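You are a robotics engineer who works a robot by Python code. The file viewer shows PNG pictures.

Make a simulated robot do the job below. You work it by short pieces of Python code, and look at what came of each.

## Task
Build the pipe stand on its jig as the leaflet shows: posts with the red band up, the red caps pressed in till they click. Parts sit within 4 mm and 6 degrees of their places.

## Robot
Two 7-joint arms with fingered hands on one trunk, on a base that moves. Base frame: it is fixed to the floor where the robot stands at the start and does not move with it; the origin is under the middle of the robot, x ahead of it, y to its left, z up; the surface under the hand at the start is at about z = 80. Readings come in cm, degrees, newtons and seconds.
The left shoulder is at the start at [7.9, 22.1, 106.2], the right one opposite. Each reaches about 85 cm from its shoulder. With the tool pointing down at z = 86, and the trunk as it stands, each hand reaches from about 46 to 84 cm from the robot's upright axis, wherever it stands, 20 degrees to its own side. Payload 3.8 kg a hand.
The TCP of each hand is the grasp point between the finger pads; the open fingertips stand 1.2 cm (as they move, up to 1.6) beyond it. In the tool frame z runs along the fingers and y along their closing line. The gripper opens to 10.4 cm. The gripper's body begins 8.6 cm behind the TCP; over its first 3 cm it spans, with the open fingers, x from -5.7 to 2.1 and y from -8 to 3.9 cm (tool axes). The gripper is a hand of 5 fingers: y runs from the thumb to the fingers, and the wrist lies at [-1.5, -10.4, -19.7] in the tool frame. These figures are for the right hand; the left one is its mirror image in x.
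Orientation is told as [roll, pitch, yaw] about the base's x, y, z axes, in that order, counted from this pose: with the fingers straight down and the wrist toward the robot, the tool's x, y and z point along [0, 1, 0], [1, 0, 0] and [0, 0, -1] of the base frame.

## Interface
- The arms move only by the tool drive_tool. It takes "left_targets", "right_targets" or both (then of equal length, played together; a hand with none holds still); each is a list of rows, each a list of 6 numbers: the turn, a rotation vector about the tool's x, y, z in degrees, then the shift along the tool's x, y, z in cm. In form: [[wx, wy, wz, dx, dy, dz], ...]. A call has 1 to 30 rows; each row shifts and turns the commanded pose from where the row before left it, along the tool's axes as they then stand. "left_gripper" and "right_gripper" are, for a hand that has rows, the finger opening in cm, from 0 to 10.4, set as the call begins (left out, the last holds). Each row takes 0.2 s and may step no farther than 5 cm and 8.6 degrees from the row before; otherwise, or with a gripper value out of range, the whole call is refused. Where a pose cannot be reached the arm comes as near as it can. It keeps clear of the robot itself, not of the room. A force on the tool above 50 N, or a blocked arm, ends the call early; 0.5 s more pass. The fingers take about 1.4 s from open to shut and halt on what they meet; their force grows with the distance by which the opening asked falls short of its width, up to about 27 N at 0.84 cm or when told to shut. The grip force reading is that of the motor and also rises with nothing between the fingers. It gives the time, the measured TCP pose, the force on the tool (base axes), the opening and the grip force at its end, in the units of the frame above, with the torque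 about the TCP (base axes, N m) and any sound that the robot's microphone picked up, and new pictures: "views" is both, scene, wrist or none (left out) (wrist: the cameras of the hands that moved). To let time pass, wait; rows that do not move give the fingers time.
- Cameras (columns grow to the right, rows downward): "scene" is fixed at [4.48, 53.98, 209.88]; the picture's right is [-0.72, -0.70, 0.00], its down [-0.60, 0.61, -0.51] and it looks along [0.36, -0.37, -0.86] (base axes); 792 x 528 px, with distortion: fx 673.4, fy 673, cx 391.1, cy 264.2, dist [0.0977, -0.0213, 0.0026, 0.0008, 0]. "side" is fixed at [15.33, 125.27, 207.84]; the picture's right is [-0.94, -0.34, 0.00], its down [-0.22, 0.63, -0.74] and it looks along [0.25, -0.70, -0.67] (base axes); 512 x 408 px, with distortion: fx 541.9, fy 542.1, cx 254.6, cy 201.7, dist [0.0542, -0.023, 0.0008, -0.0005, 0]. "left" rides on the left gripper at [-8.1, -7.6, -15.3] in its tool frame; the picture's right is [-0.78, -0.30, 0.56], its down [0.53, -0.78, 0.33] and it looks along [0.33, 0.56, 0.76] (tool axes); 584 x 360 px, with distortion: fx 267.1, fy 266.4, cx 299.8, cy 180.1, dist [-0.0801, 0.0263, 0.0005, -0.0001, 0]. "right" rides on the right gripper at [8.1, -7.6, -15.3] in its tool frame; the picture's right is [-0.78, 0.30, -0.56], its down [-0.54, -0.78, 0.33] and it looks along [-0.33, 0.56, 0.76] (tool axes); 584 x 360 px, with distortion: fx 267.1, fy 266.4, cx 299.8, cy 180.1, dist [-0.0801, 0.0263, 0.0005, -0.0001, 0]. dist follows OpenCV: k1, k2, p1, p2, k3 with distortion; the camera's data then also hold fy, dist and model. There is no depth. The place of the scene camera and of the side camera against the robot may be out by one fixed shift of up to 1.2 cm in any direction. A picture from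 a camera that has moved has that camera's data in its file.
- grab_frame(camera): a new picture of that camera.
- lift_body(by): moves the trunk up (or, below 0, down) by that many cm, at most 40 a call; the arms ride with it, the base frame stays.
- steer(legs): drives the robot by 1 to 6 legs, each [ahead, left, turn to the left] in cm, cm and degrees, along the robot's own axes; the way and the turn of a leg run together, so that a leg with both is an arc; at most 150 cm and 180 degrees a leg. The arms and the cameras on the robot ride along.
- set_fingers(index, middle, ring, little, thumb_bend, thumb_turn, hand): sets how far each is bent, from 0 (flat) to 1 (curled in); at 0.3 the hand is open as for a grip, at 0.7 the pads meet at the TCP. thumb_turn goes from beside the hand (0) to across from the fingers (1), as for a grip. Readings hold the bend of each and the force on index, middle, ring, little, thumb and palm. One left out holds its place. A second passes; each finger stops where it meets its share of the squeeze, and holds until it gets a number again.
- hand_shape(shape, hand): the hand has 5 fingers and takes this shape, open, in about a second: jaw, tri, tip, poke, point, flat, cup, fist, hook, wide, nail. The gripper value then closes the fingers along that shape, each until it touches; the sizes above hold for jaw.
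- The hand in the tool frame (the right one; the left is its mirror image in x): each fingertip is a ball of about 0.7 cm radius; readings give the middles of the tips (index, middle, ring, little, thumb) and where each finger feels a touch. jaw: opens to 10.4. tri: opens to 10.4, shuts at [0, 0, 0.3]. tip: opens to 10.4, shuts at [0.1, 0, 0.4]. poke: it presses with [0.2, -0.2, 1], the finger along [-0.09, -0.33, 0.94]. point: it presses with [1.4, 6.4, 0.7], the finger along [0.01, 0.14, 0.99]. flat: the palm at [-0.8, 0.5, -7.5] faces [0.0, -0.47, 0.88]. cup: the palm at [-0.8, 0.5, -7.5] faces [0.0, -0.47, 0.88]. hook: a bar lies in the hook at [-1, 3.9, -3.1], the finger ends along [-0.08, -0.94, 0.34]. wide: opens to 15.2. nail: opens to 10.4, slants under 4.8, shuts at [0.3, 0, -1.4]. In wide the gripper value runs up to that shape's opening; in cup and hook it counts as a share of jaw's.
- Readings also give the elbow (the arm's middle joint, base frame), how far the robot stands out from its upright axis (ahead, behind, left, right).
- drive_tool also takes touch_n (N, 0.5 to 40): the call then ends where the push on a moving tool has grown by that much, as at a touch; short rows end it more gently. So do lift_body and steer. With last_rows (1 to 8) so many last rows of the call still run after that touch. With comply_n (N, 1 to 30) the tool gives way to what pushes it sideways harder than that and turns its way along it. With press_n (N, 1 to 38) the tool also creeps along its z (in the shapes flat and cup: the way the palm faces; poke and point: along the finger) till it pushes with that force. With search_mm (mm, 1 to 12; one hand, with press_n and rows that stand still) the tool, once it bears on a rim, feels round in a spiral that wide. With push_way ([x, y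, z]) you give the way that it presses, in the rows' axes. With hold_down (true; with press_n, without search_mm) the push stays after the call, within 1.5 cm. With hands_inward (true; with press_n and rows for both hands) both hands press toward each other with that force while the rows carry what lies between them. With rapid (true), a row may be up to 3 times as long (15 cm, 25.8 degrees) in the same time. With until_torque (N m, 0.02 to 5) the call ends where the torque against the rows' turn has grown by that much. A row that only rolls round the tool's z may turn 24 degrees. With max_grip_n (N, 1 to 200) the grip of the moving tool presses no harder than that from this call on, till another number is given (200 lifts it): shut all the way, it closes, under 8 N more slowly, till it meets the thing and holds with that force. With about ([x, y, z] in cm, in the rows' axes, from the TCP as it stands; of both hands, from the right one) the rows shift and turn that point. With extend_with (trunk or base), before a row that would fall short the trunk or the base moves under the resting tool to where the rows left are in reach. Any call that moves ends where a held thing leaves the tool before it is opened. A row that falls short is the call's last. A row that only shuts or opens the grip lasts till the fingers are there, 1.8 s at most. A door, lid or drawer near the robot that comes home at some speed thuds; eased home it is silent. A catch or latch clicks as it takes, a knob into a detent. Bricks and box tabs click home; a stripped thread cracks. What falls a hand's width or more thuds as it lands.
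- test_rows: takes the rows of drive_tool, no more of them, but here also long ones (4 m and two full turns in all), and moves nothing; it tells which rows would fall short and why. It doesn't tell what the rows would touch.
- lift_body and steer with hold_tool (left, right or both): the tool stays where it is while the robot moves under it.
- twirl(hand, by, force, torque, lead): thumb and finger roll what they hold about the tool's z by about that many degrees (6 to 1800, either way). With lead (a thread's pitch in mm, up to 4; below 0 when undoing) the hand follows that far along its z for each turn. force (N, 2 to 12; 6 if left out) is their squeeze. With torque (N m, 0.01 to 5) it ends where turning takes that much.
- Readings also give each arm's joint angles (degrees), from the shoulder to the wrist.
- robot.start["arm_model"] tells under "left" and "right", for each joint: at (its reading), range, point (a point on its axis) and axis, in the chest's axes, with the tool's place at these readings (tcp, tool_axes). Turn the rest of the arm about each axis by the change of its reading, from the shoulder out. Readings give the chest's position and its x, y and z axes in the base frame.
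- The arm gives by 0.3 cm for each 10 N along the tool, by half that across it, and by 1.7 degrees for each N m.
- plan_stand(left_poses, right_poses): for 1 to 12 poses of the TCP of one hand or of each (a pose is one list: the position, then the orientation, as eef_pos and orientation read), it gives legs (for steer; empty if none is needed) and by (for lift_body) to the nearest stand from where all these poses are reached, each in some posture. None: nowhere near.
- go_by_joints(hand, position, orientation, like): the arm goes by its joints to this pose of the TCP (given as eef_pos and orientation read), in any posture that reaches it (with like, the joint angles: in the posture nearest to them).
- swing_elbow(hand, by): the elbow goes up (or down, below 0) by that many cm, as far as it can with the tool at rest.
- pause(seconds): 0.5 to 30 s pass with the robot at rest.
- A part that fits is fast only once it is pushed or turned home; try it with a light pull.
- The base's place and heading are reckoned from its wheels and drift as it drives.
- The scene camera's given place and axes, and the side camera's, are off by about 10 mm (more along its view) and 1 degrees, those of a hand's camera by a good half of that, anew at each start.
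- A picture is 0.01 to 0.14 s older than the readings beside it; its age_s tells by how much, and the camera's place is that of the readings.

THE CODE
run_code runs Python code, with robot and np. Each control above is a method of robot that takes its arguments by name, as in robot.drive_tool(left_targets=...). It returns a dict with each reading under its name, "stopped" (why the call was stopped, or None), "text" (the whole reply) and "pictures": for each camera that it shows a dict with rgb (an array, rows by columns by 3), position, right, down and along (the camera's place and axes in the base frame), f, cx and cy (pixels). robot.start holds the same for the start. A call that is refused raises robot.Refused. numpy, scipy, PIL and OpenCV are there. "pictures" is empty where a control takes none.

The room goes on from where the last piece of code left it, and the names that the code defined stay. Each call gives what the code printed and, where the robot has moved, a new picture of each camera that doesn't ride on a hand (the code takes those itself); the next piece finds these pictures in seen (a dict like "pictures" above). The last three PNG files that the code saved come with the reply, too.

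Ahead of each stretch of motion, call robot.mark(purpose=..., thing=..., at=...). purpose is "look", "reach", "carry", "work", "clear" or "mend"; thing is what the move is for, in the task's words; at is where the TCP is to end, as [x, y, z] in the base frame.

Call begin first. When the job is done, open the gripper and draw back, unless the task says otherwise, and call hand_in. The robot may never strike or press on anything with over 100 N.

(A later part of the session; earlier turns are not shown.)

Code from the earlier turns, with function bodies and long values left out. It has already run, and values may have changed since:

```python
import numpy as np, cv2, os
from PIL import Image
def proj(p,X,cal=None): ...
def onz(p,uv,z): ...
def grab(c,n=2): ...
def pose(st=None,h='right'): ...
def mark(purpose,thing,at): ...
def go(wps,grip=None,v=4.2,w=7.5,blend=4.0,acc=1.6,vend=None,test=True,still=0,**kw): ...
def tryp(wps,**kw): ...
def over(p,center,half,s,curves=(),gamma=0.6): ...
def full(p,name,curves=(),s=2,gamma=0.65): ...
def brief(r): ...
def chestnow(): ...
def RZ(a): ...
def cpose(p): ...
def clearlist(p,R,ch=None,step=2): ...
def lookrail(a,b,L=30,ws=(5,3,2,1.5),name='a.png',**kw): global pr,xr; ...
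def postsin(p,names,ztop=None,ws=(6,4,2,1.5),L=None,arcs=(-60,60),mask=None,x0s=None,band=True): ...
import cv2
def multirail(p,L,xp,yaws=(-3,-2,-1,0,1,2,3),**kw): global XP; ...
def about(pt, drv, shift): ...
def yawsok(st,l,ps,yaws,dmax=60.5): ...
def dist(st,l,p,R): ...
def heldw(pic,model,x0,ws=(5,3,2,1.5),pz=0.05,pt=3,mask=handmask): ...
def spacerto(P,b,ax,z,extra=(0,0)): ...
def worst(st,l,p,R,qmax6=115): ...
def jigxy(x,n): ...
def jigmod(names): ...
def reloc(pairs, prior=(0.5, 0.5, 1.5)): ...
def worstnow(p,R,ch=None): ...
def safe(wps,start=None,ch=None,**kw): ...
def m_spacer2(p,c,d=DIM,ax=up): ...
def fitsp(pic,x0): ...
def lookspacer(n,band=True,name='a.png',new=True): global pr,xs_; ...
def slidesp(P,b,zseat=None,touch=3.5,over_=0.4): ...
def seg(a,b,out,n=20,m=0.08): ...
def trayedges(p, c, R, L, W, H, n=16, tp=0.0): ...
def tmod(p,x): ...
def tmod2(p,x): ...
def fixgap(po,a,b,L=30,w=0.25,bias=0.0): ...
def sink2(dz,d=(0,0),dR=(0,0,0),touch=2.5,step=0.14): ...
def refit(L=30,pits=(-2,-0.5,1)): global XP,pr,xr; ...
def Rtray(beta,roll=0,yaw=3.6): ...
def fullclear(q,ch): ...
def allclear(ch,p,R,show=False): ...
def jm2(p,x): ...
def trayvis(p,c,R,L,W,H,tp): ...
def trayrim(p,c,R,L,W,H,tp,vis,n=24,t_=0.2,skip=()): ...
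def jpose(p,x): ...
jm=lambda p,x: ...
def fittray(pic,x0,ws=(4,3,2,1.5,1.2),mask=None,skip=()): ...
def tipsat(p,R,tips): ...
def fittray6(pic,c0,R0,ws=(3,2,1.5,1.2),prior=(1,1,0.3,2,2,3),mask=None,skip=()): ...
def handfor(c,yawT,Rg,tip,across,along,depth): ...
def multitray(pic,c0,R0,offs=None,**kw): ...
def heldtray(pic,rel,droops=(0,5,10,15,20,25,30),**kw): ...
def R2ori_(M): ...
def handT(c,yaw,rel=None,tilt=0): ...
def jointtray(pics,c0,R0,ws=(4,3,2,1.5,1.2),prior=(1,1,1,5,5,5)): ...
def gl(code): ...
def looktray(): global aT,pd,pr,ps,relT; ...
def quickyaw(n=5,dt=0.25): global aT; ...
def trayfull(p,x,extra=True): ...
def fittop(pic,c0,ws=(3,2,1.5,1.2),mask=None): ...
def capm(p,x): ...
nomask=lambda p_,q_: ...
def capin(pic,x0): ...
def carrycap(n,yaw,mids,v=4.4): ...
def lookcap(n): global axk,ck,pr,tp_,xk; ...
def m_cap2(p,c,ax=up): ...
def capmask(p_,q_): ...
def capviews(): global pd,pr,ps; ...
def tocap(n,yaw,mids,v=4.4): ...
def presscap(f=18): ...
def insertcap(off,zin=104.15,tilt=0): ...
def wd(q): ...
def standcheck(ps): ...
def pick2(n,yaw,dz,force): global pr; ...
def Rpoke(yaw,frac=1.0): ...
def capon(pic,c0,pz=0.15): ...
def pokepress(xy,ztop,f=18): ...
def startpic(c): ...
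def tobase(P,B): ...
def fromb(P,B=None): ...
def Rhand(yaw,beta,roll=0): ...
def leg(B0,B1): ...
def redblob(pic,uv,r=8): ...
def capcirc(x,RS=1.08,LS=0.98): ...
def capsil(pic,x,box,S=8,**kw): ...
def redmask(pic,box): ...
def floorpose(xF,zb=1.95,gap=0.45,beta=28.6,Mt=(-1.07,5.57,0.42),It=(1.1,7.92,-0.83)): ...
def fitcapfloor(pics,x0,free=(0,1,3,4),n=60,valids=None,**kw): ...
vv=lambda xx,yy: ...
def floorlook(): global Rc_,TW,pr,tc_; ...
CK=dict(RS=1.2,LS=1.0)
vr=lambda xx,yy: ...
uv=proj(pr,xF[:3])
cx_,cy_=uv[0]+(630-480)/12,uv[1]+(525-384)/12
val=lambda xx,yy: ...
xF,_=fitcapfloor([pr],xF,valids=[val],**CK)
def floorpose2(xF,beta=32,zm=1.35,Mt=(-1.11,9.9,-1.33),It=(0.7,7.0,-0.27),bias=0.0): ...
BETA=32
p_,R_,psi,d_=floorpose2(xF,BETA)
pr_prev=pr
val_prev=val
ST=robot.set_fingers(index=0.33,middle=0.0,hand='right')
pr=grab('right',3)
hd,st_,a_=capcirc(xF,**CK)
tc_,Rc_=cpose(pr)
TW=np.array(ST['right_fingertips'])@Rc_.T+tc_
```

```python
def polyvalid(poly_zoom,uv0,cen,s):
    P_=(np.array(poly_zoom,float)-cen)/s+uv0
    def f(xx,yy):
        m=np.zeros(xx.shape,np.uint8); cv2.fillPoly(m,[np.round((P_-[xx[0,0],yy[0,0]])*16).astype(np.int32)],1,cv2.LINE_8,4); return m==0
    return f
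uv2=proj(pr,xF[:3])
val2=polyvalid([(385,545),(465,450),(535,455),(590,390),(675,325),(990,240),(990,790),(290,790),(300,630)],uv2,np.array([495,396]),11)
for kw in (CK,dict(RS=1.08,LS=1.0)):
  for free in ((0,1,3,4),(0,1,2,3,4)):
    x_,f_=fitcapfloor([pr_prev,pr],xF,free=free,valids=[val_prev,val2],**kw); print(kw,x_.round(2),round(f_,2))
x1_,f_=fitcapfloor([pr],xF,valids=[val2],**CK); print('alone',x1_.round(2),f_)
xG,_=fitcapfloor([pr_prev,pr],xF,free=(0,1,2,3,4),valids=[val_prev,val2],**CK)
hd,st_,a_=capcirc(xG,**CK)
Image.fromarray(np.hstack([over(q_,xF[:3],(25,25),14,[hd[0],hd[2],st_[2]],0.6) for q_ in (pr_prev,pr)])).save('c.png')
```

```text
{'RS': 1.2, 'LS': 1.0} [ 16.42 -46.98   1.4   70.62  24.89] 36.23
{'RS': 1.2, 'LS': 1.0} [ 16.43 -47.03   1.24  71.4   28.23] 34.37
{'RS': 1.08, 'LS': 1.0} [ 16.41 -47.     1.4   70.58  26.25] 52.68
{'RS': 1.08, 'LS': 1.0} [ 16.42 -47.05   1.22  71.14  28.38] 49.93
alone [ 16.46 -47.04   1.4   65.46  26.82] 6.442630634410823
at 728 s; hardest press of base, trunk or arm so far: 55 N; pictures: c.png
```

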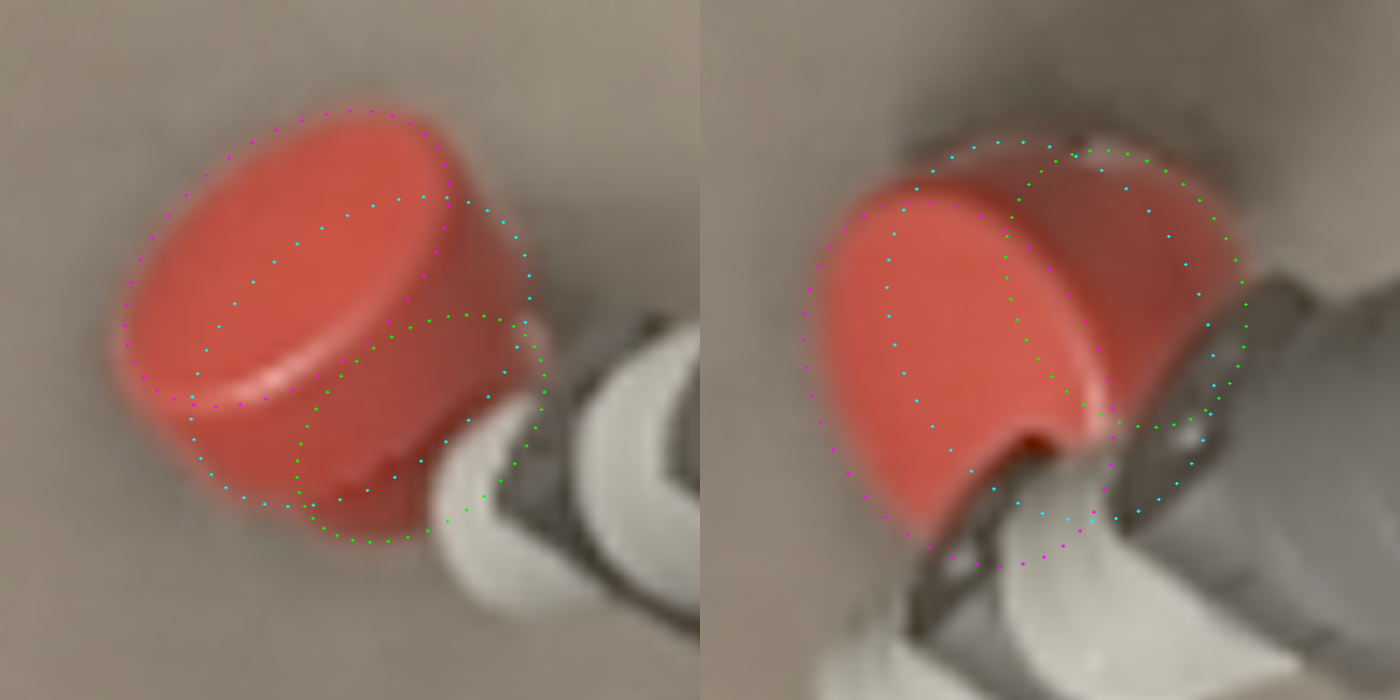

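```python
xF=np.array([16.44,-47.0,1.38,68.5,21.])
for b_,Mt,It in ((24,(-1.1,6.25,0.3),(0.6,3.0,0.6)),(27,(-1.1,6.25,0.3),(0.6,3.0,0.6)),(30,(-1.1,6.25,0.3),(0.6,3.0,0.6)),(27,(-1.1,7.3,-0.05),(0.6,4.1,0.55)),(30,(-1.1,7.3,-0.05),(0.6,4.1,0.55))):
    for zm in (0.9,0.6,0.2):
        p_,R_,psi,d_=floorpose2(xF,b_,zm,Mt,It); print(b_,zm,p_.round(2),round(psi,1),d_.round(2),'wrist',(p_+R_@[-1.5,-10.4,-19.7]).round(1),end=' ')
        t=tryp([(p_+[0,0,3.5],R_),(p_,R_)])
```

```text
24 0.9 [ 16.2  -42.88   3.72] -82.7 [1.29 3.28 1.05] wrist [ 14.5 -41.6  25.9] 4 every row is in reach
24 0.6 [ 16.2  -42.88   3.42] -82.7 [1.29 3.28 1.05] wrist [ 14.5 -41.6  25.6] 4 every row is in reach
24 0.2 [ 16.2  -42.88   3.02] -82.7 [1.29 3.28 1.05] wrist [ 14.5 -41.6  25.2] 4 right hand would fall short: row 4 (row 4: the arm is stretched; short by 0.7 cm and 0.0 degrees; no clear posture reaches the last pose from here; with extend_with the robot looks for a place from which the rows are in reach)
27 0.9 [ 16.18 -43.03   4.  ] -82.2 [1.27 3.23 1.21] wrist [ 14.6 -42.9  26.3] 4 every row is in reach
27 0.6 [ 16.18 -43.03   3.7 ] -82.2 [1.27 3.23 1.21] wrist [ 14.6 -42.9  26. ] 4 every row is in reach
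27 0.2 [ 16.18 -43.03   3.3 ] -82.2 [1.27 3.23 1.21] wrist [ 14.6 -42.9  25.6] 4 right hand would fall short: row 4 (row 4: the arm is stretched; short by 0.5 cm and 0.0 degrees; no clear posture reaches the last pose from here; with extend_with the robot looks for a place from which the rows are in reach)
30 0.9 [ 16.15 -43.2    4.28] -81.7 [1.25 3.18 1.37] wrist [ 14.8 -44.2  26.5] 4 every row is in reach
30 0.6 [ 16.15 -43.2    3.98] -81.7 [1.25 3.18 1.37] wrist [ 14.8 -44.2  26.2] 4 every row is in reach
30 0.2 [ 16.15 -43.2    3.58] -81.7 [1.25 3.18 1.37] wrist [ 14.8 -44.2  25.8] 4 right hand would fall short: row 4 (row 4: the arm is stretched; short by 0.4 cm and 0.0 degrees; no clear posture reaches the last pose from here; with extend_with the robot looks for a place from which the rows are in reach)
27 0.9 [ 16.11 -41.95   4.17] -82.9 [1.3  3.31 0.92] wrist [ 14.6 -41.8  26.4] 4 every row is in reach
27 0.6 [ 16.11 -41.95   3.87] -82.9 [1.3  3.31 0.92] wrist [ 14.6 -41.8  26.1] 4 every row is in reach
27 0.2 [ 16.11 -41.95   3.47] -82.9 [1.3  3.31 0.92] wrist [ 14.6 -41.8  25.7] 4 every row is in reach
30 0.9 [ 16.09 -42.13   4.51] -82.5 [1.29 3.27 1.08] wrist [ 14.7 -43.2  26.8] 4 every row is in reach
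30 0.6 [ 16.09 -42.13   4.21] -82.5 [1.29 3.27 1.08] wrist [ 14.7 -43.2  26.5] 4 every row is in reach
30 0.2 [ 16.09 -42.13   3.81] -82.5 [1.29 3.27 1.08] wrist [ 14.7 -43.2  26.1] 4 every row is in reach
at 728 s; hardest press of base, trunk or arm so far: 55 N; pictures: scene, side
```

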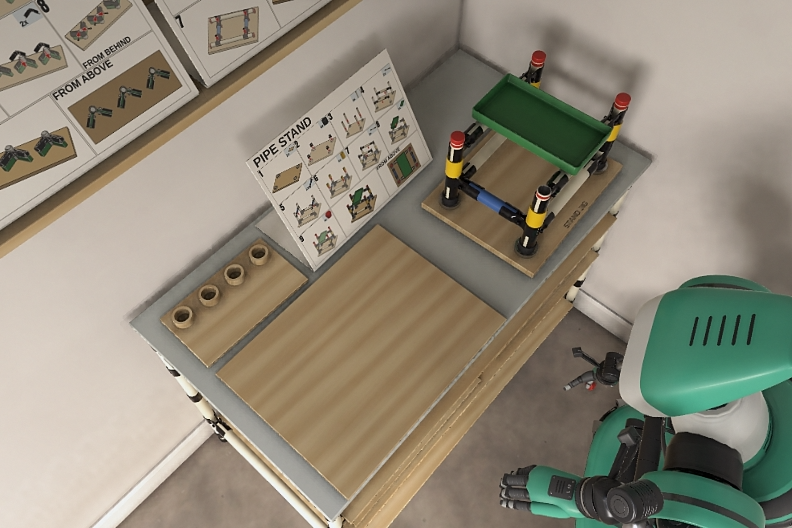

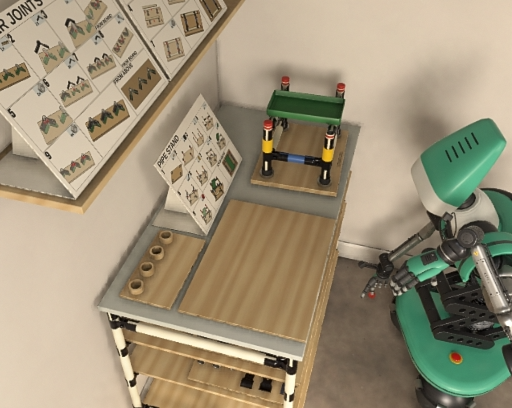

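```python
pr2=pr
ST=robot.set_fingers(index=0.47,middle=0.17,thumb_bend=0.3,thumb_turn=0.45,hand='right'); CMD=None; brief(ST)
print(ST['right_bend'],ST['right_fingertips'])
pr=grab('right',3)
hd,st_,a_=capcirc(xF,**CK)
tc_,Rc_=cpose(pr); TW=np.array(ST['right_fingertips'])@Rc_.T+tc_
print(TW.round(2))
# grid in index finger's plane
G_=np.array([[1.3,y_,z_] for y_ in range(0,10,2) for z_ in range(-8,3,2)])@Rc_.T+tc_
Image.fromarray(over(pr,(335,150),(65,50),9,[hd[0],hd[2],st_[2],TW,G_],0.6)).save('c.png')
```

```text
t 728.8 p [ 14.99 -39.57   9.15] ori [  0.3   31.9  -76.55] F [0.0, -0.1, 0.5] T [0.0, 0.02, -0.01] w 10.67 g 0.1 ff [0.0, 0.0, 0.0, 0.0, 0.0, 0.0] el [-3.06, -45.89, 59.6] q [7.3, 12.0, -4.2, 59.3, 7.5, -36.5, 103.6] |  ['hardest press of base, trunk or arm so far: 55 N', 'stops so far: 2']
[0.43, 0.17, 0.03, 0.06, 0.33, 0.48] [[0.62, 4.12, 0.5], [-1.13, 8.13, -0.11], [-3.24, 9.47, -2.12], [-5.4, 7.28, -3.17], [7.74, -5.36, -2.55]]
[[ 16.26 -42.47   6.53]
 [ 15.42 -46.5    4.92]
 [ 13.87 -49.12   5.91]
 [ 11.46 -48.35   7.95]
 [ 21.68 -34.57  14.15]]
at 729 s; hardest press of base, trunk or arm so far: 55 N; pictures: scene, side, c.png
```

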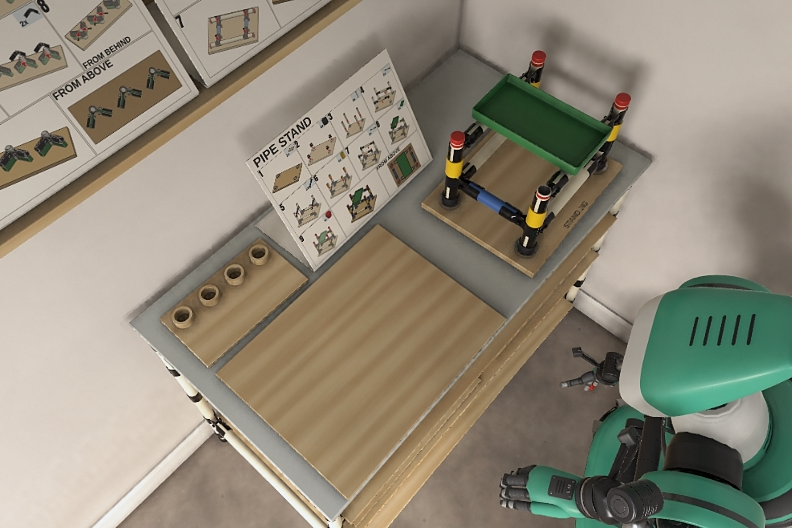

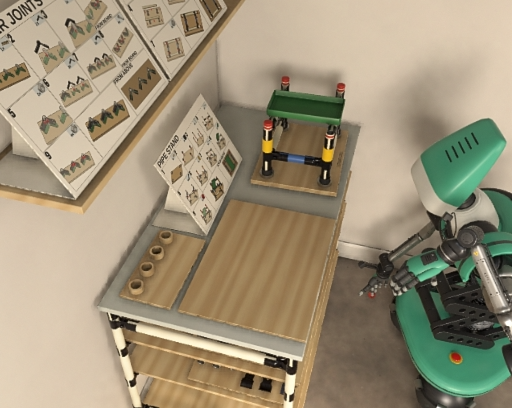

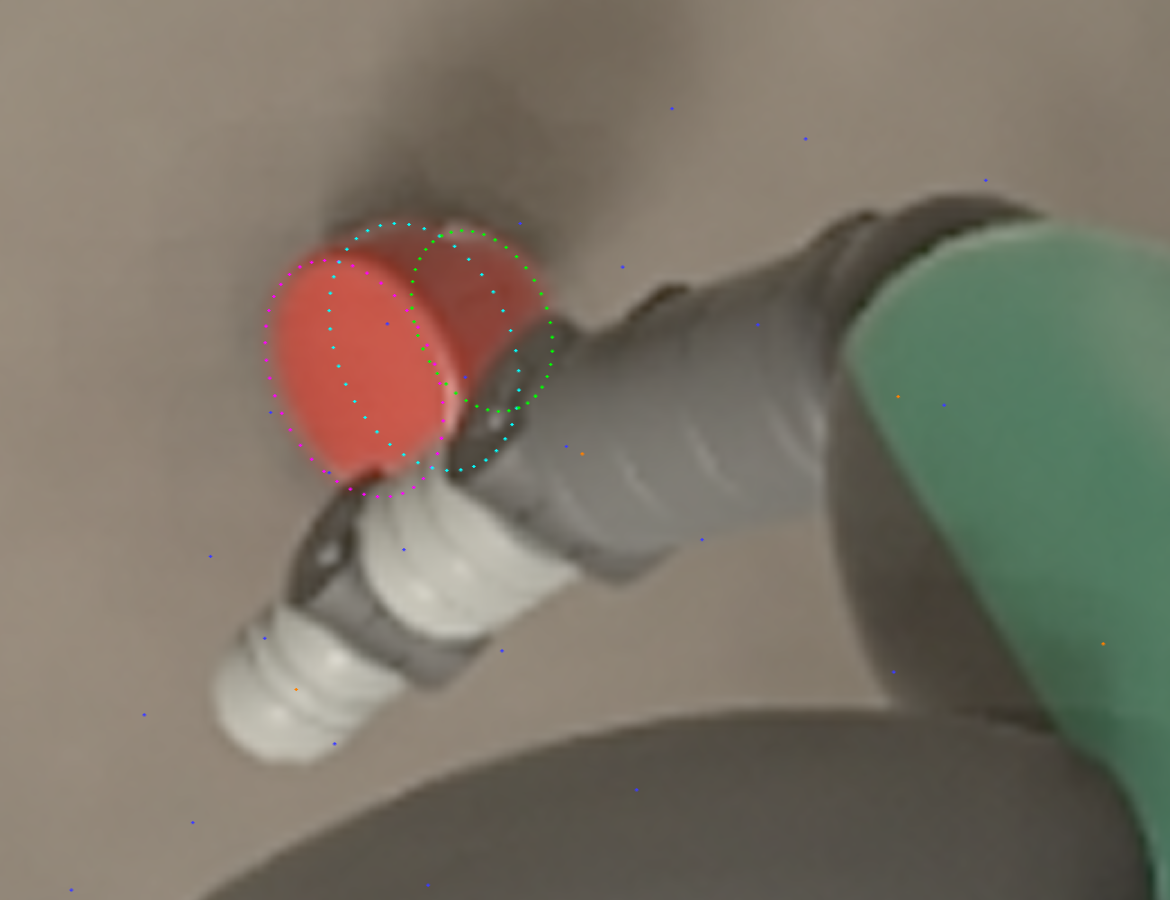

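```python
def ontoolx(pic,uv,xt):
    t_,R__=cpose(pic); A=onz(pic,uv,0.0); B=onz(pic,uv,10.0); A=R__.T@(np.ravel(A)-t_); B=R__.T@(np.ravel(B)-t_); f=(xt-A[0])/(B[0]-A[0]); return A+f*(B-A)
for xt in (1.2,1.4,1.6):
    print(xt,'bend .43',[ontoolx(pr,(np.array(q_)-[585,450])/9+[335,150],xt).round(2) for q_ in ((330,553),(497,417))])
    print(xt,'bend .34',[ontoolx(pr2,(np.array(q_)-[495,396])/11+uv2,xt).round(2) for q_ in ((430,560),(605,462))])
```

```text
1.2 bend .43 [array([ 1.2 ,  4.84, -0.44]), array([ 1.2 ,  5.23, -2.61])]
1.2 bend .34 [array([ 1.2 ,  5.42, -0.74]), array([ 1.2 ,  5.17, -2.81])]
1.4 bend .43 [array([ 1.4 ,  4.46, -0.89]), array([ 1.4 ,  4.83, -2.99])]
1.4 bend .34 [array([ 1.4 ,  5.02, -1.18]), array([ 1.4 ,  4.77, -3.19])]
1.6 bend .43 [array([ 1.6 ,  4.07, -1.34]), array([ 1.6 ,  4.43, -3.38])]
1.6 bend .34 [array([ 1.6 ,  4.62, -1.62]), array([ 1.6 ,  4.38, -3.57])]
at 729 s; hardest press of base, trunk or arm so far: 55 N; pictures: none, as the robot has not moved
```

```python
print([(j['range']) for j in robot.start['arm_model']['right']['joints']] if 'joints' in robot.start['arm_model']['right'] else robot.start['arm_model']['right'].keys())
def floorpose3(xF,beta=27,roll=0,zi=1.7,s=2.45,It=(0.6,5.55,0.37),Gt=(-2.8,5.65,0.02),dpsi=0):
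    S_=(np.array(It)+np.array(Gt))/2; R_=Rhand(xF[3]-180+dpsi,beta,roll); a_=np.array([np.cos(np.radians(xF[3])),np.sin(np.radians(xF[3])),0])
    p_=np.r_[xF[:2],zi]+a_*s-R_@S_
    return p_,R_
for b_ in (25,27,30):
  for ro in (-5,0,5):
    p_,R_=floorpose3(xF,b_,ro); T_=np.array([[0.6,5.55,0.37],[-2.8,5.65,0.02],[-1.08,10.58,-1.87],[-1.1,9.3,-0.8],[-1.5,-10.4,-19.7]])@R_.T+p_
    print(b_,ro,p_.round(2),'z',T_[:4,2].round(2),'wrist',T_[4].round(1),end=' '); t=tryp([(p_+[0,0,3.5],R_),(p_-[0,0,0.3],R_)])
```

```text
dict_keys(['at', 'range', 'point', 'axis', 'slides', 'tcp', 'tool_axes'])
25 -5 [ 20.16 -40.51   4.33] z [1.7  1.7  1.46 1.03] wrist [ 17.6 -38.2  26.4] 8 right hand would fall short: row 8 (row 8: the arm is stretched; short by 0.4 cm and 0.0 degrees; no clear posture reaches the last pose from here; with extend_with the robot looks for a place from which the rows are in reach)
25 0 [ 20.19 -40.48   4.24] z [1.56 1.84 1.47 1.04] wrist [ 19.2 -38.9  26.5] 8 right hand would fall short: row 8 (row 8: the arm is stretched; short by 0.7 cm and 0.0 degrees; no clear posture reaches the last pose from here; with extend_with the robot looks for a place from which the rows are in reach)
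25 5 [ 20.22 -40.44   4.16] z [1.43 1.97 1.46 1.03] wrist [ 20.8 -39.5  26.5] 8 right hand would fall short: row 8 (row 8: the arm is stretched; short by 1.2 cm and 0.0 degrees; no clear posture reaches the last pose from here; with extend_with the robot looks for a place from which the rows are in reach)
27 -5 [ 20.12 -40.6    4.5 ] z [1.7  1.7  1.27 0.9 ] wrist [ 17.3 -39.   26.6] 8 every row is in reach
27 0 [ 20.16 -40.56   4.42] z [1.57 1.83 1.28 0.91] wrist [ 18.9 -39.7  26.7] 8 right hand would fall short: row 8 (row 8: the arm is stretched; short by 0.4 cm and 0.0 degrees; no clear posture reaches the last pose from here; with extend_with the robot looks for a place from which the rows are in reach)
27 5 [ 20.19 -40.53   4.33] z [1.44 1.96 1.27 0.9 ] wrist [ 20.5 -40.3  26.7] 8 right hand would fall short: row 8 (row 8: the arm is stretched; short by 1.0 cm and 0.0 degrees; no clear posture reaches the last pose from here; with extend_with the robot looks for a place from which the rows are in reach)
30 -5 [ 20.07 -40.74   4.75] z [1.7  1.7  0.99 0.71] wrist [ 16.8 -40.3  26.8] 8 every row is in reach
30 0 [ 20.1  -40.7    4.67] z [1.57 1.83 1.   0.71] wrist [ 18.4 -40.9  26.9] 8 every row is in reach
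30 5 [ 20.13 -40.66   4.59] z [1.45 1.95 0.99 0.71] wrist [ 20.  -41.6  26.9] 7 right hand would fall short: row 7 (row 7: the arm is stretched; short by 0.7 cm and 0.0 degrees; no clear posture reaches the last pose from here; with extend_with the robot looks for a place from which the rows are in reach)
at 729 s; hardest press of base, trunk or arm so far: 55 N; pictures: scene, side
```

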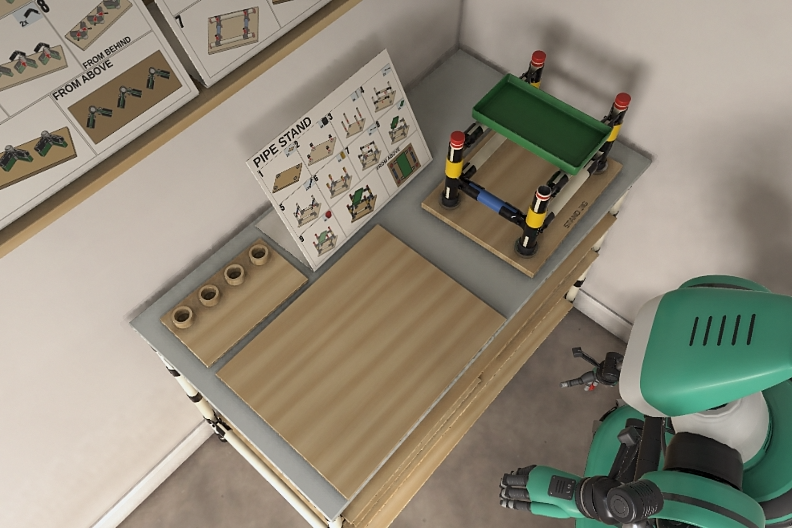

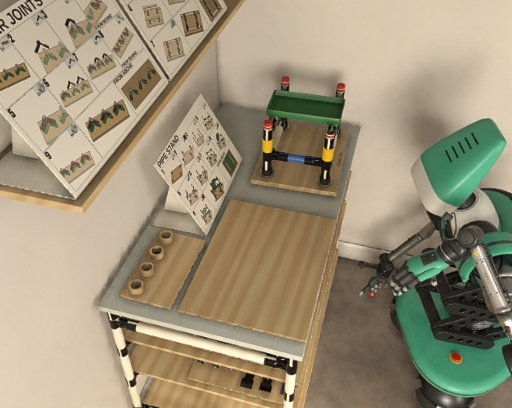

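```python
p_,R_=floorpose3(xF,27.5,-5,zi=1.8)
mark('mend','red cap',p_+[0,0,3.2])
go([(p_+[0,0,3.2],R_)],still=1)
ST=robot.set_fingers(index=0.34,middle=0.0,ring=0.34,hand='right'); CMD=None; brief(ST)
print(ST['right_bend'],ST['right_fingertips'])
def look3(name='c.png'):
    global pr,TW,tc_,Rc_
    pr=grab('right',3); tc_,Rc_=cpose(pr); TW=np.array(ST['right_fingertips'])@Rc_.T+tc_
    a2=np.array([np.cos(np.radians(xF[3])),np.sin(np.radians(xF[3]))]); n2=np.array([-a2[1],a2[0]])
    print('bend',ST['right_bend'],'ff',ST['right_finger forces']); print('index,middle,ring along/side/z',[np.r_[(t_[:2]-xF[:2])@a2,(t_[:2]-xF[:2])@n2,t_[2]].round(2) for t_ in TW[:3]])
    hd,st,_=capcirc(xF,**CK)
    Image.fromarray(over(pr,(335,145),(60,45),9,[hd[0],hd[2],st[2],TW[:3]],0.6)).save(name)
look3()
```

```text
t 730.5 p [ 20.01 -40.46   7.78] ori [   5.1    27.6  -111.35] F [-0.4, 0.2, 0.1] T [0.02, -0.01, 0.01] w 10.37 g 0.1 ff [0.0, 0.0, 0.0, 0.0, 0.0, 0.0] el [0.52, -42.44, 58.51] q [16.5, 8.7, -1.6, 49.1, -1.9, -39.0, 143.5] |  ['hardest press of base, trunk or arm so far: 55 N', 'stops so far: 2']
   meas-cmd [-0.1   0.16 -0.06  0.06 -0.12  0.11]
t 731.8 p [ 19.98 -40.46   7.78] ori [   5.2    27.5  -111.25] F [0.4, 0.1, 0.0] T [0.0, 0.02, -0.02] w 11.39 g 0.2 ff [0.0, 0.0, 0.0, 0.0, 0.0, 0.1] el [0.52, -42.44, 58.51] q [16.4, 8.7, -1.6, 49.1, -2.0, -39.0, 143.5] |  ['hardest press of base, trunk or arm so far: 55 N', 'stops so far: 2']
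[0.37, 0.01, 0.3, 0.06, 0.33, 0.47] [[0.57, 5.03, 0.48], [-1.19, 10.53, -1.85], [-2.85, 5.98, -0.05], [-5.4, 7.28, -3.17], [7.74, -5.36, -2.55]]
bend [0.37, 0.01, 0.3, 0.06, 0.33, 0.47] ff [0.0, 0.0, 0.0, 0.0, 0.0, 0.1]
index,middle,ring along/side/z [array([ 3.21, -1.64,  5.08]), array([-2.67,  0.3 ,  4.46]), array([2.25, 1.81, 4.84])]
at 732 s; hardest press of base, trunk or arm so far: 55 N; pictures: scene, side, c.png
```

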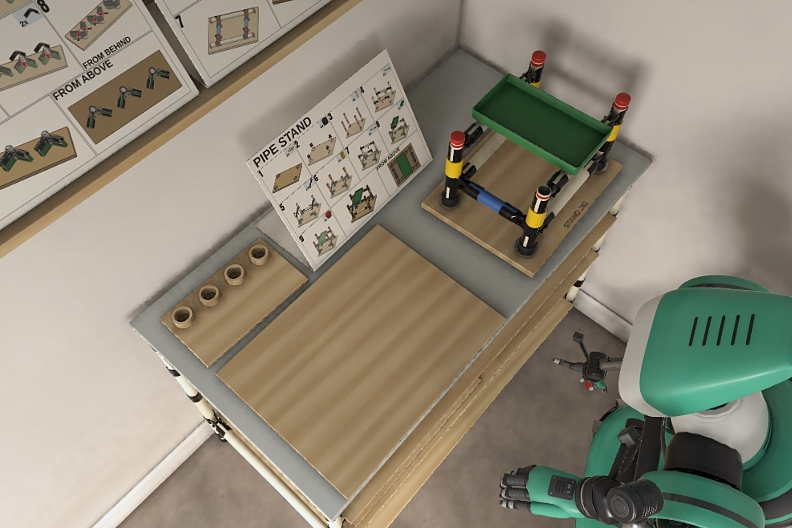

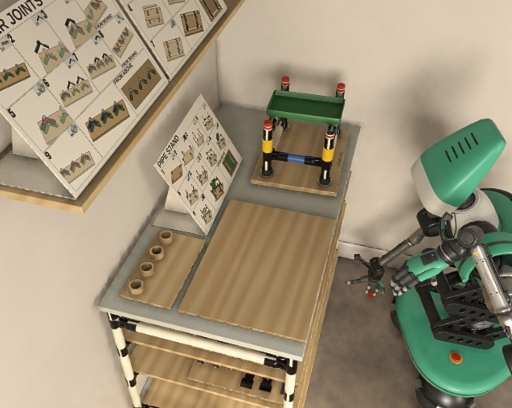

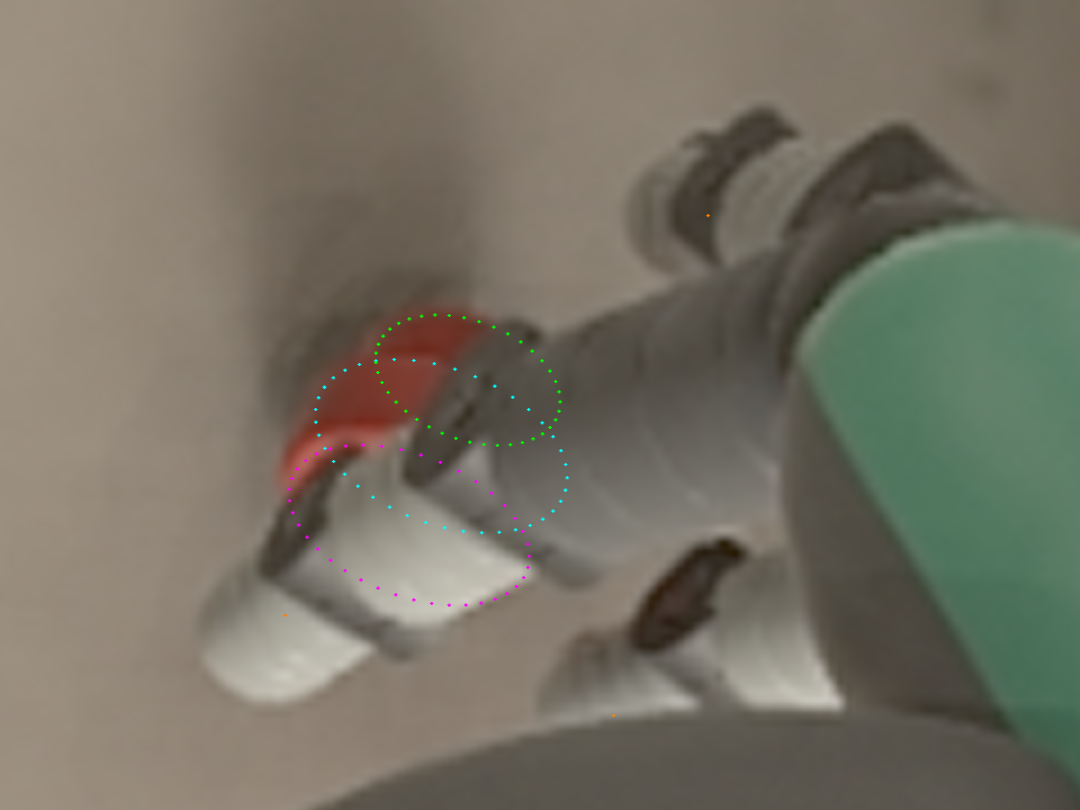

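```python
ST=robot.set_fingers(index=0.31,ring=0.37,hand='right'); CMD=None
print(ST['right_fingertips']); look3()
```

```text
[[0.66, 5.68, 0.24], [-1.09, 10.78, -2.13], [-2.82, 5.12, 0.0], [-5.4, 7.28, -3.17], [7.74, -5.36, -2.55]]
bend [0.31, 0.0, 0.36, 0.06, 0.33, 0.47] ff [0.0, 0.1, 0.1, 0.0, 0.1, 0.0]
index,middle,ring along/side/z [array([ 2.52, -1.71,  5.  ]), array([-3.03,  0.22,  4.6 ]), array([3.04, 1.78, 5.2 ])]
at 733 s; hardest press of base, trunk or arm so far: 55 N; pictures: scene, side, c.png
```

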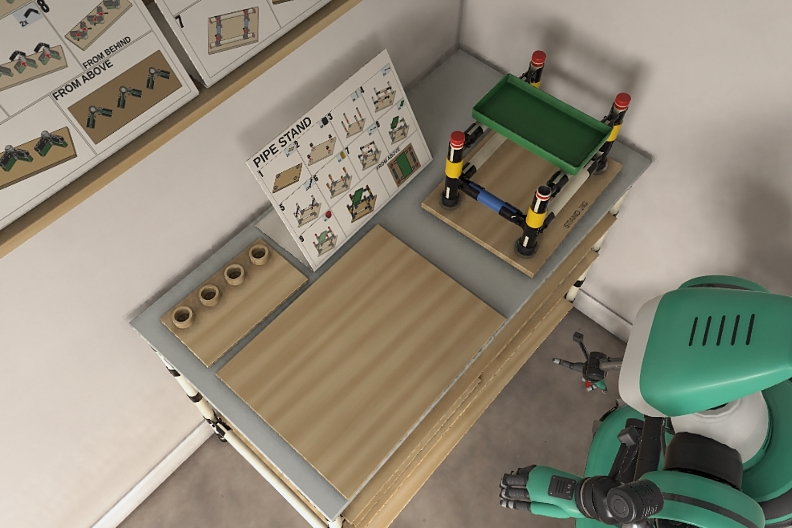

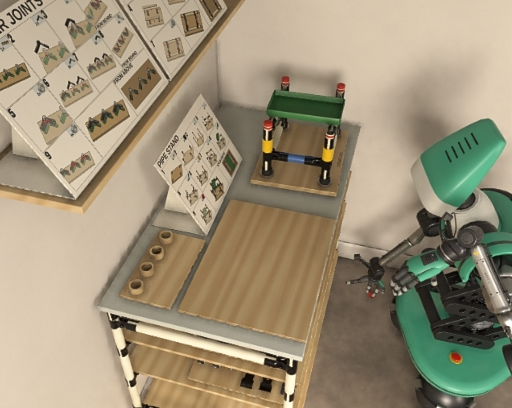

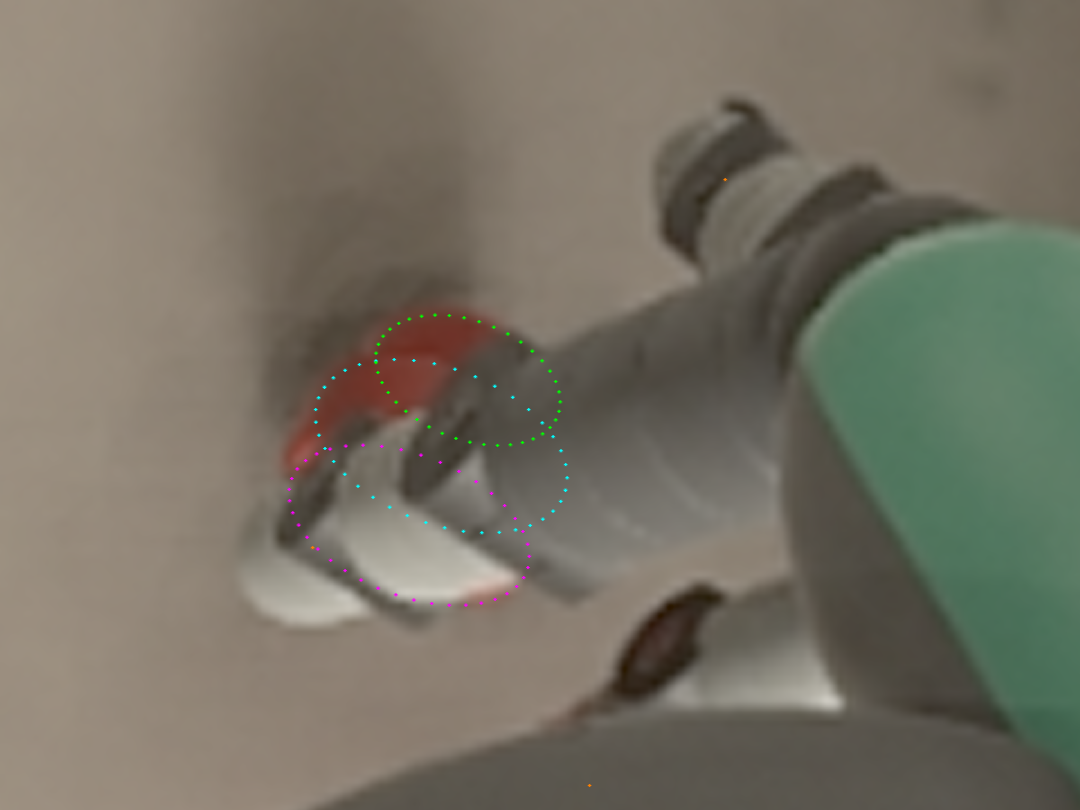

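```python
p0_,R0__=pose()
a2=np.array([np.cos(np.radians(xF[3])),np.sin(np.radians(xF[3])),0]); n2=np.array([-a2[1],a2[0],0])
pt=p0_+[0,0,-3.3]-0.05*a2-0.12*n2
mark('mend','red cap',pt)
go([(pt,R0__)],v=0.9,acc=0.5,touch_n=3,still=1)
look3()
```

```text
t 734.6 p [ 19.99 -40.65   4.48] ori [   5.2    27.6  -111.25] F [-0.2, -0.3, -0.2] T [0.01, -0.01, -0.02] w 11.96 g 0.1 ff [0.1, 0.0, 0.0, 0.0, 0.0, 0.0] el [7.11, -38.94, 58.48] q [31.6, 7.4, -2.3, 19.4, -4.8, -24.3, 144.8] |  ['hardest press of base, trunk or arm so far: 55 N', 'stops so far: 2']
   meas-cmd [-0.09 -0.1  -0.01  0.09 -0.04  0.  ]
bend [0.31, 0.0, 0.36, 0.06, 0.33, 0.47] ff [0.1, 0.0, 0.0, 0.0, 0.0, 0.0]
index,middle,ring along/side/z [array([ 2.54, -1.72,  1.58]), array([-3.1 ,  0.21,  1.21]), array([3.05, 1.77, 1.77])]
at 735 s; hardest press of base, trunk or arm so far: 55 N; pictures: scene, side, c.png
```

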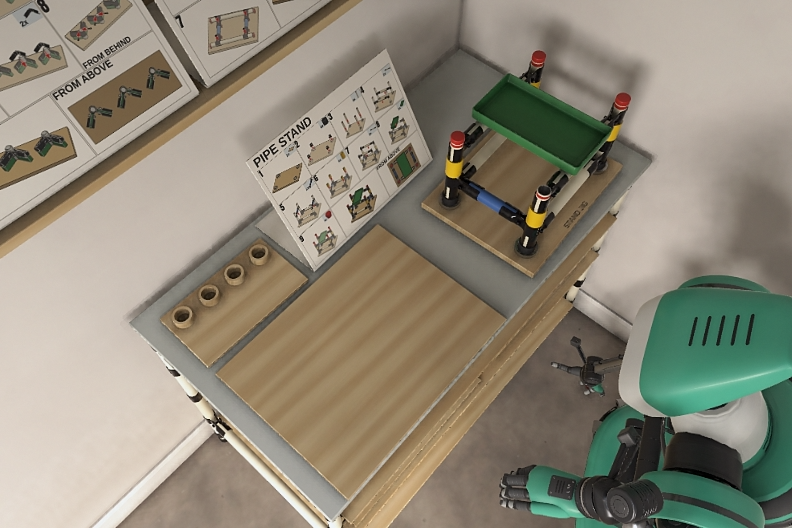

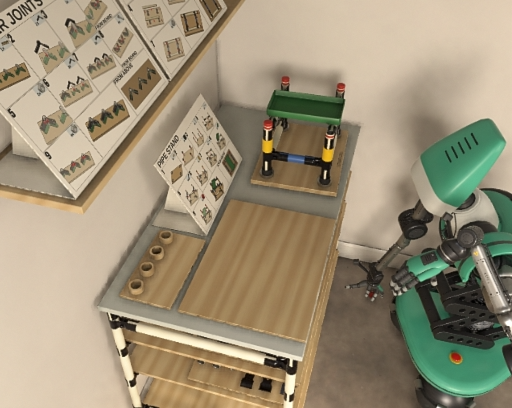

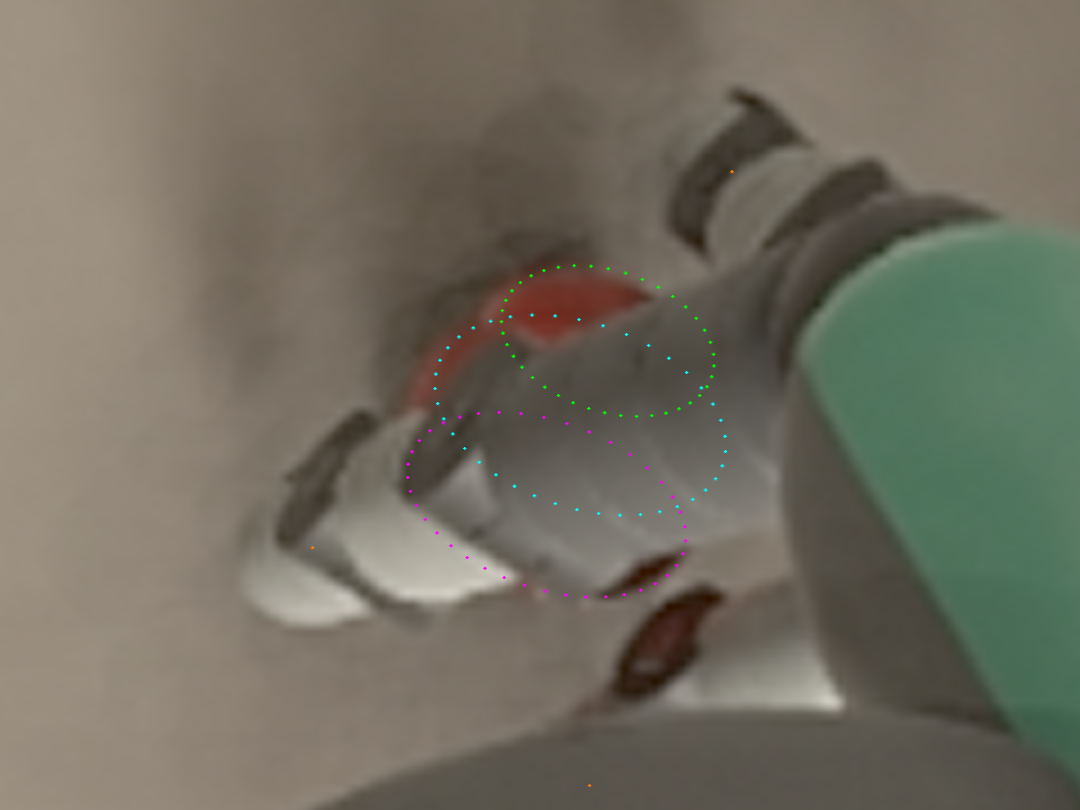

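```python
p0_,R0__=pose()
go([(p0_+[0,0,0.25]-0.2*n2,R0__)],v=0.5,acc=0.3,still=1)
ST=robot.set_fingers(index=0.28,ring=0.29,hand='right'); CMD=None
print(ST['right_fingertips']); look3()
```

```text
t 735.3 p [ 20.25 -40.7    4.73] ori [   5.2    27.5  -111.25] F [-0.2, 0.7, 0.8] T [0.01, 0.05, 0.01] w 11.96 g 0.0 ff [0.1, 0.0, 0.1, 0.0, 0.0, 0.0] el [5.98, -39.43, 57.87] q [29.2, 7.6, -1.9, 24.4, -4.1, -27.0, 144.1] |  ['hardest press of base, trunk or arm so far: 55 N', 'stops so far: 2']
   meas-cmd [-0.02 -0.08 -0.01  0.    0.    0.  ]
[[0.66, 5.68, 0.24], [-1.09, 10.84, -2.21], [-2.8, 6.28, 0.0], [-5.4, 7.28, -3.17], [7.74, -5.36, -2.55]]
bend [0.3, 0.0, 0.28, 0.06, 0.33, 0.48] ff [0.0, 0.0, 0.0, 0.0, 0.0, 0.1]
index,middle,ring along/side/z [array([ 2.39, -1.83,  2.06]), array([-3.25,  0.1 ,  1.71]), array([1.87, 1.63, 1.72])]
at 737 s; hardest press of base, trunk or arm so far: 55 N; pictures: scene, side, c.png
```

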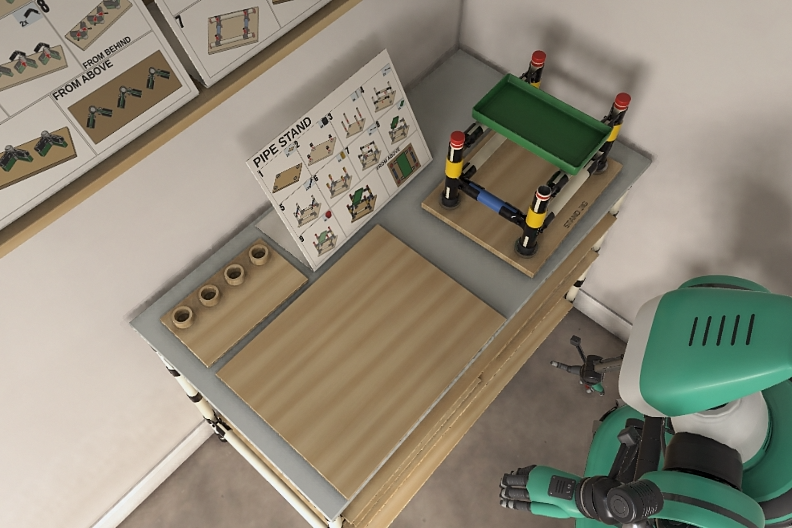

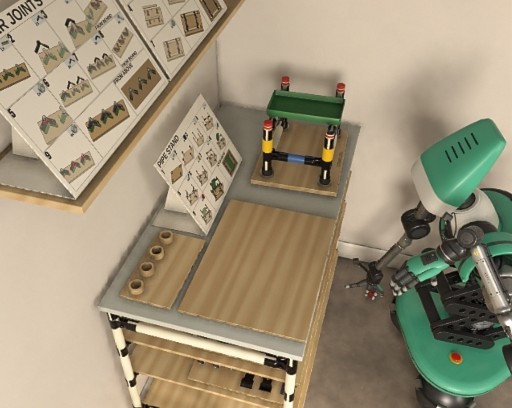

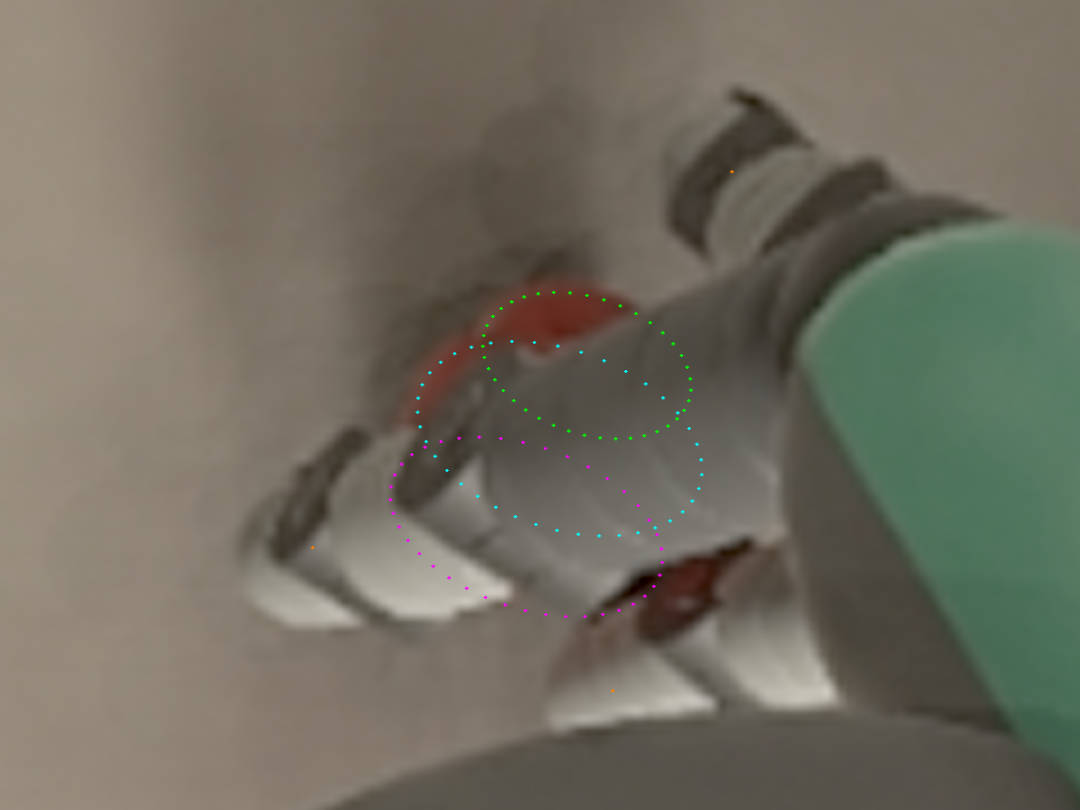

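```python
for m_ in (0.06,0.11):
    ST=robot.set_fingers(middle=m_,hand='right'); CMD=None
    print(m_,ST['right_bend'],ST['right_finger forces'],ST['right_fingertips'][:3],ST['right_wrist_force'])
    if ST['right_finger forces'][1]>1.0: break
print([l for l in ST['text'].split('\n') if 'touch' in l or 'heard' in l]); look3()
```

```text
0.06 [0.3, 0.01, 0.28, 0.06, 0.33, 0.48] [0.1, 0.0, 0.0, 0.0, 0.0, 0.0] [[0.66, 5.68, 0.24], [-1.08, 10.28, -1.6], [-2.8, 6.28, 0.0]] [-0.9, 0.4, 1.0]
0.11 [0.3, 0.02, 0.28, 0.06, 0.33, 0.48] [0.1, 0.1, 0.1, 0.0, 0.1, 0.1] [[0.66, 5.68, 0.24], [-1.11, 10.23, -1.42], [-2.83, 6.27, -0.03]] [-0.6, 0.7, 0.7]
[]
bend [0.3, 0.02, 0.28, 0.06, 0.33, 0.48] ff [0.1, 0.1, 0.1, 0.0, 0.1, 0.1]
index,middle,ring along/side/z [array([ 2.39, -1.84,  2.06]), array([-2.34,  0.05,  1.29]), array([1.87, 1.66, 1.75])]
at 739 s; hardest press of base, trunk or arm so far: 55 N; pictures: scene, side, c.png
```

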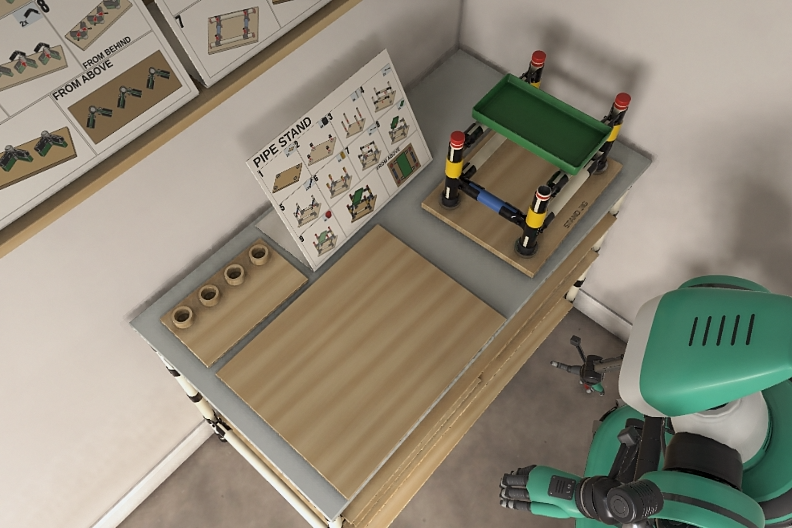

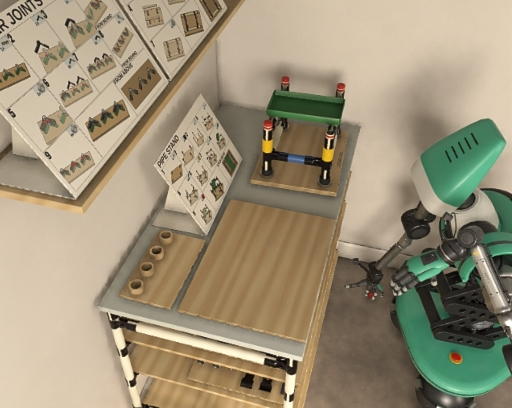

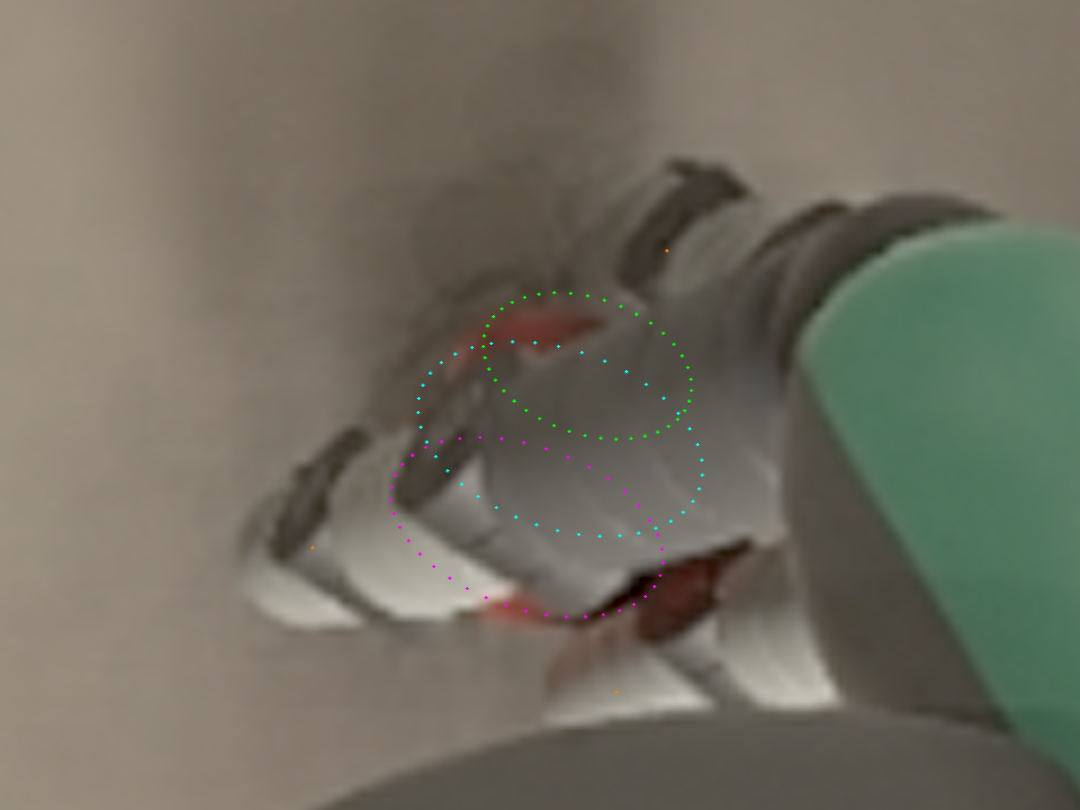

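```python
for m_ in (0.16,0.21):
    ST=robot.set_fingers(middle=m_,hand='right'); CMD=None
    print(m_,ST['right_bend'],ST['right_finger forces'],ST['right_fingertips'][:3],ST['right_wrist_force'])
    if ST['right_finger forces'][1]>1.5: break
print([l for l in ST['text'].split('\n') if 'touch' in l or 'heard' in l]); look3()
```

```text
0.16 [0.3, 0.05, 0.28, 0.06, 0.33, 0.47] [0.0, 0.5, 0.3, 0.0, 0.0, 0.0] [[0.66, 5.68, 0.24], [-1.11, 9.83, -1.05], [-2.83, 6.27, -0.03]] [0.3, -0.5, -0.2]
0.21 [0.29, 0.06, 0.28, 0.06, 0.33, 0.47] [0.1, 0.0, 0.1, 0.0, 0.0, 0.0] [[0.68, 6.01, 0.2], [-1.14, 9.65, -0.79], [-2.69, 6.27, -0.11]] [1.1, 0.0, 0.6]
[]
bend [0.29, 0.06, 0.28, 0.06, 0.33, 0.47] ff [0.1, 0.0, 0.1, 0.0, 0.0, 0.0]
index,middle,ring along/side/z [array([ 2.09, -1.85,  1.95]), array([-1.53,  0.03,  1.  ]), array([1.84, 1.53, 1.83])]
at 741 s; hardest press of base, trunk or arm so far: 55 N; pictures: scene, side, c.png
```

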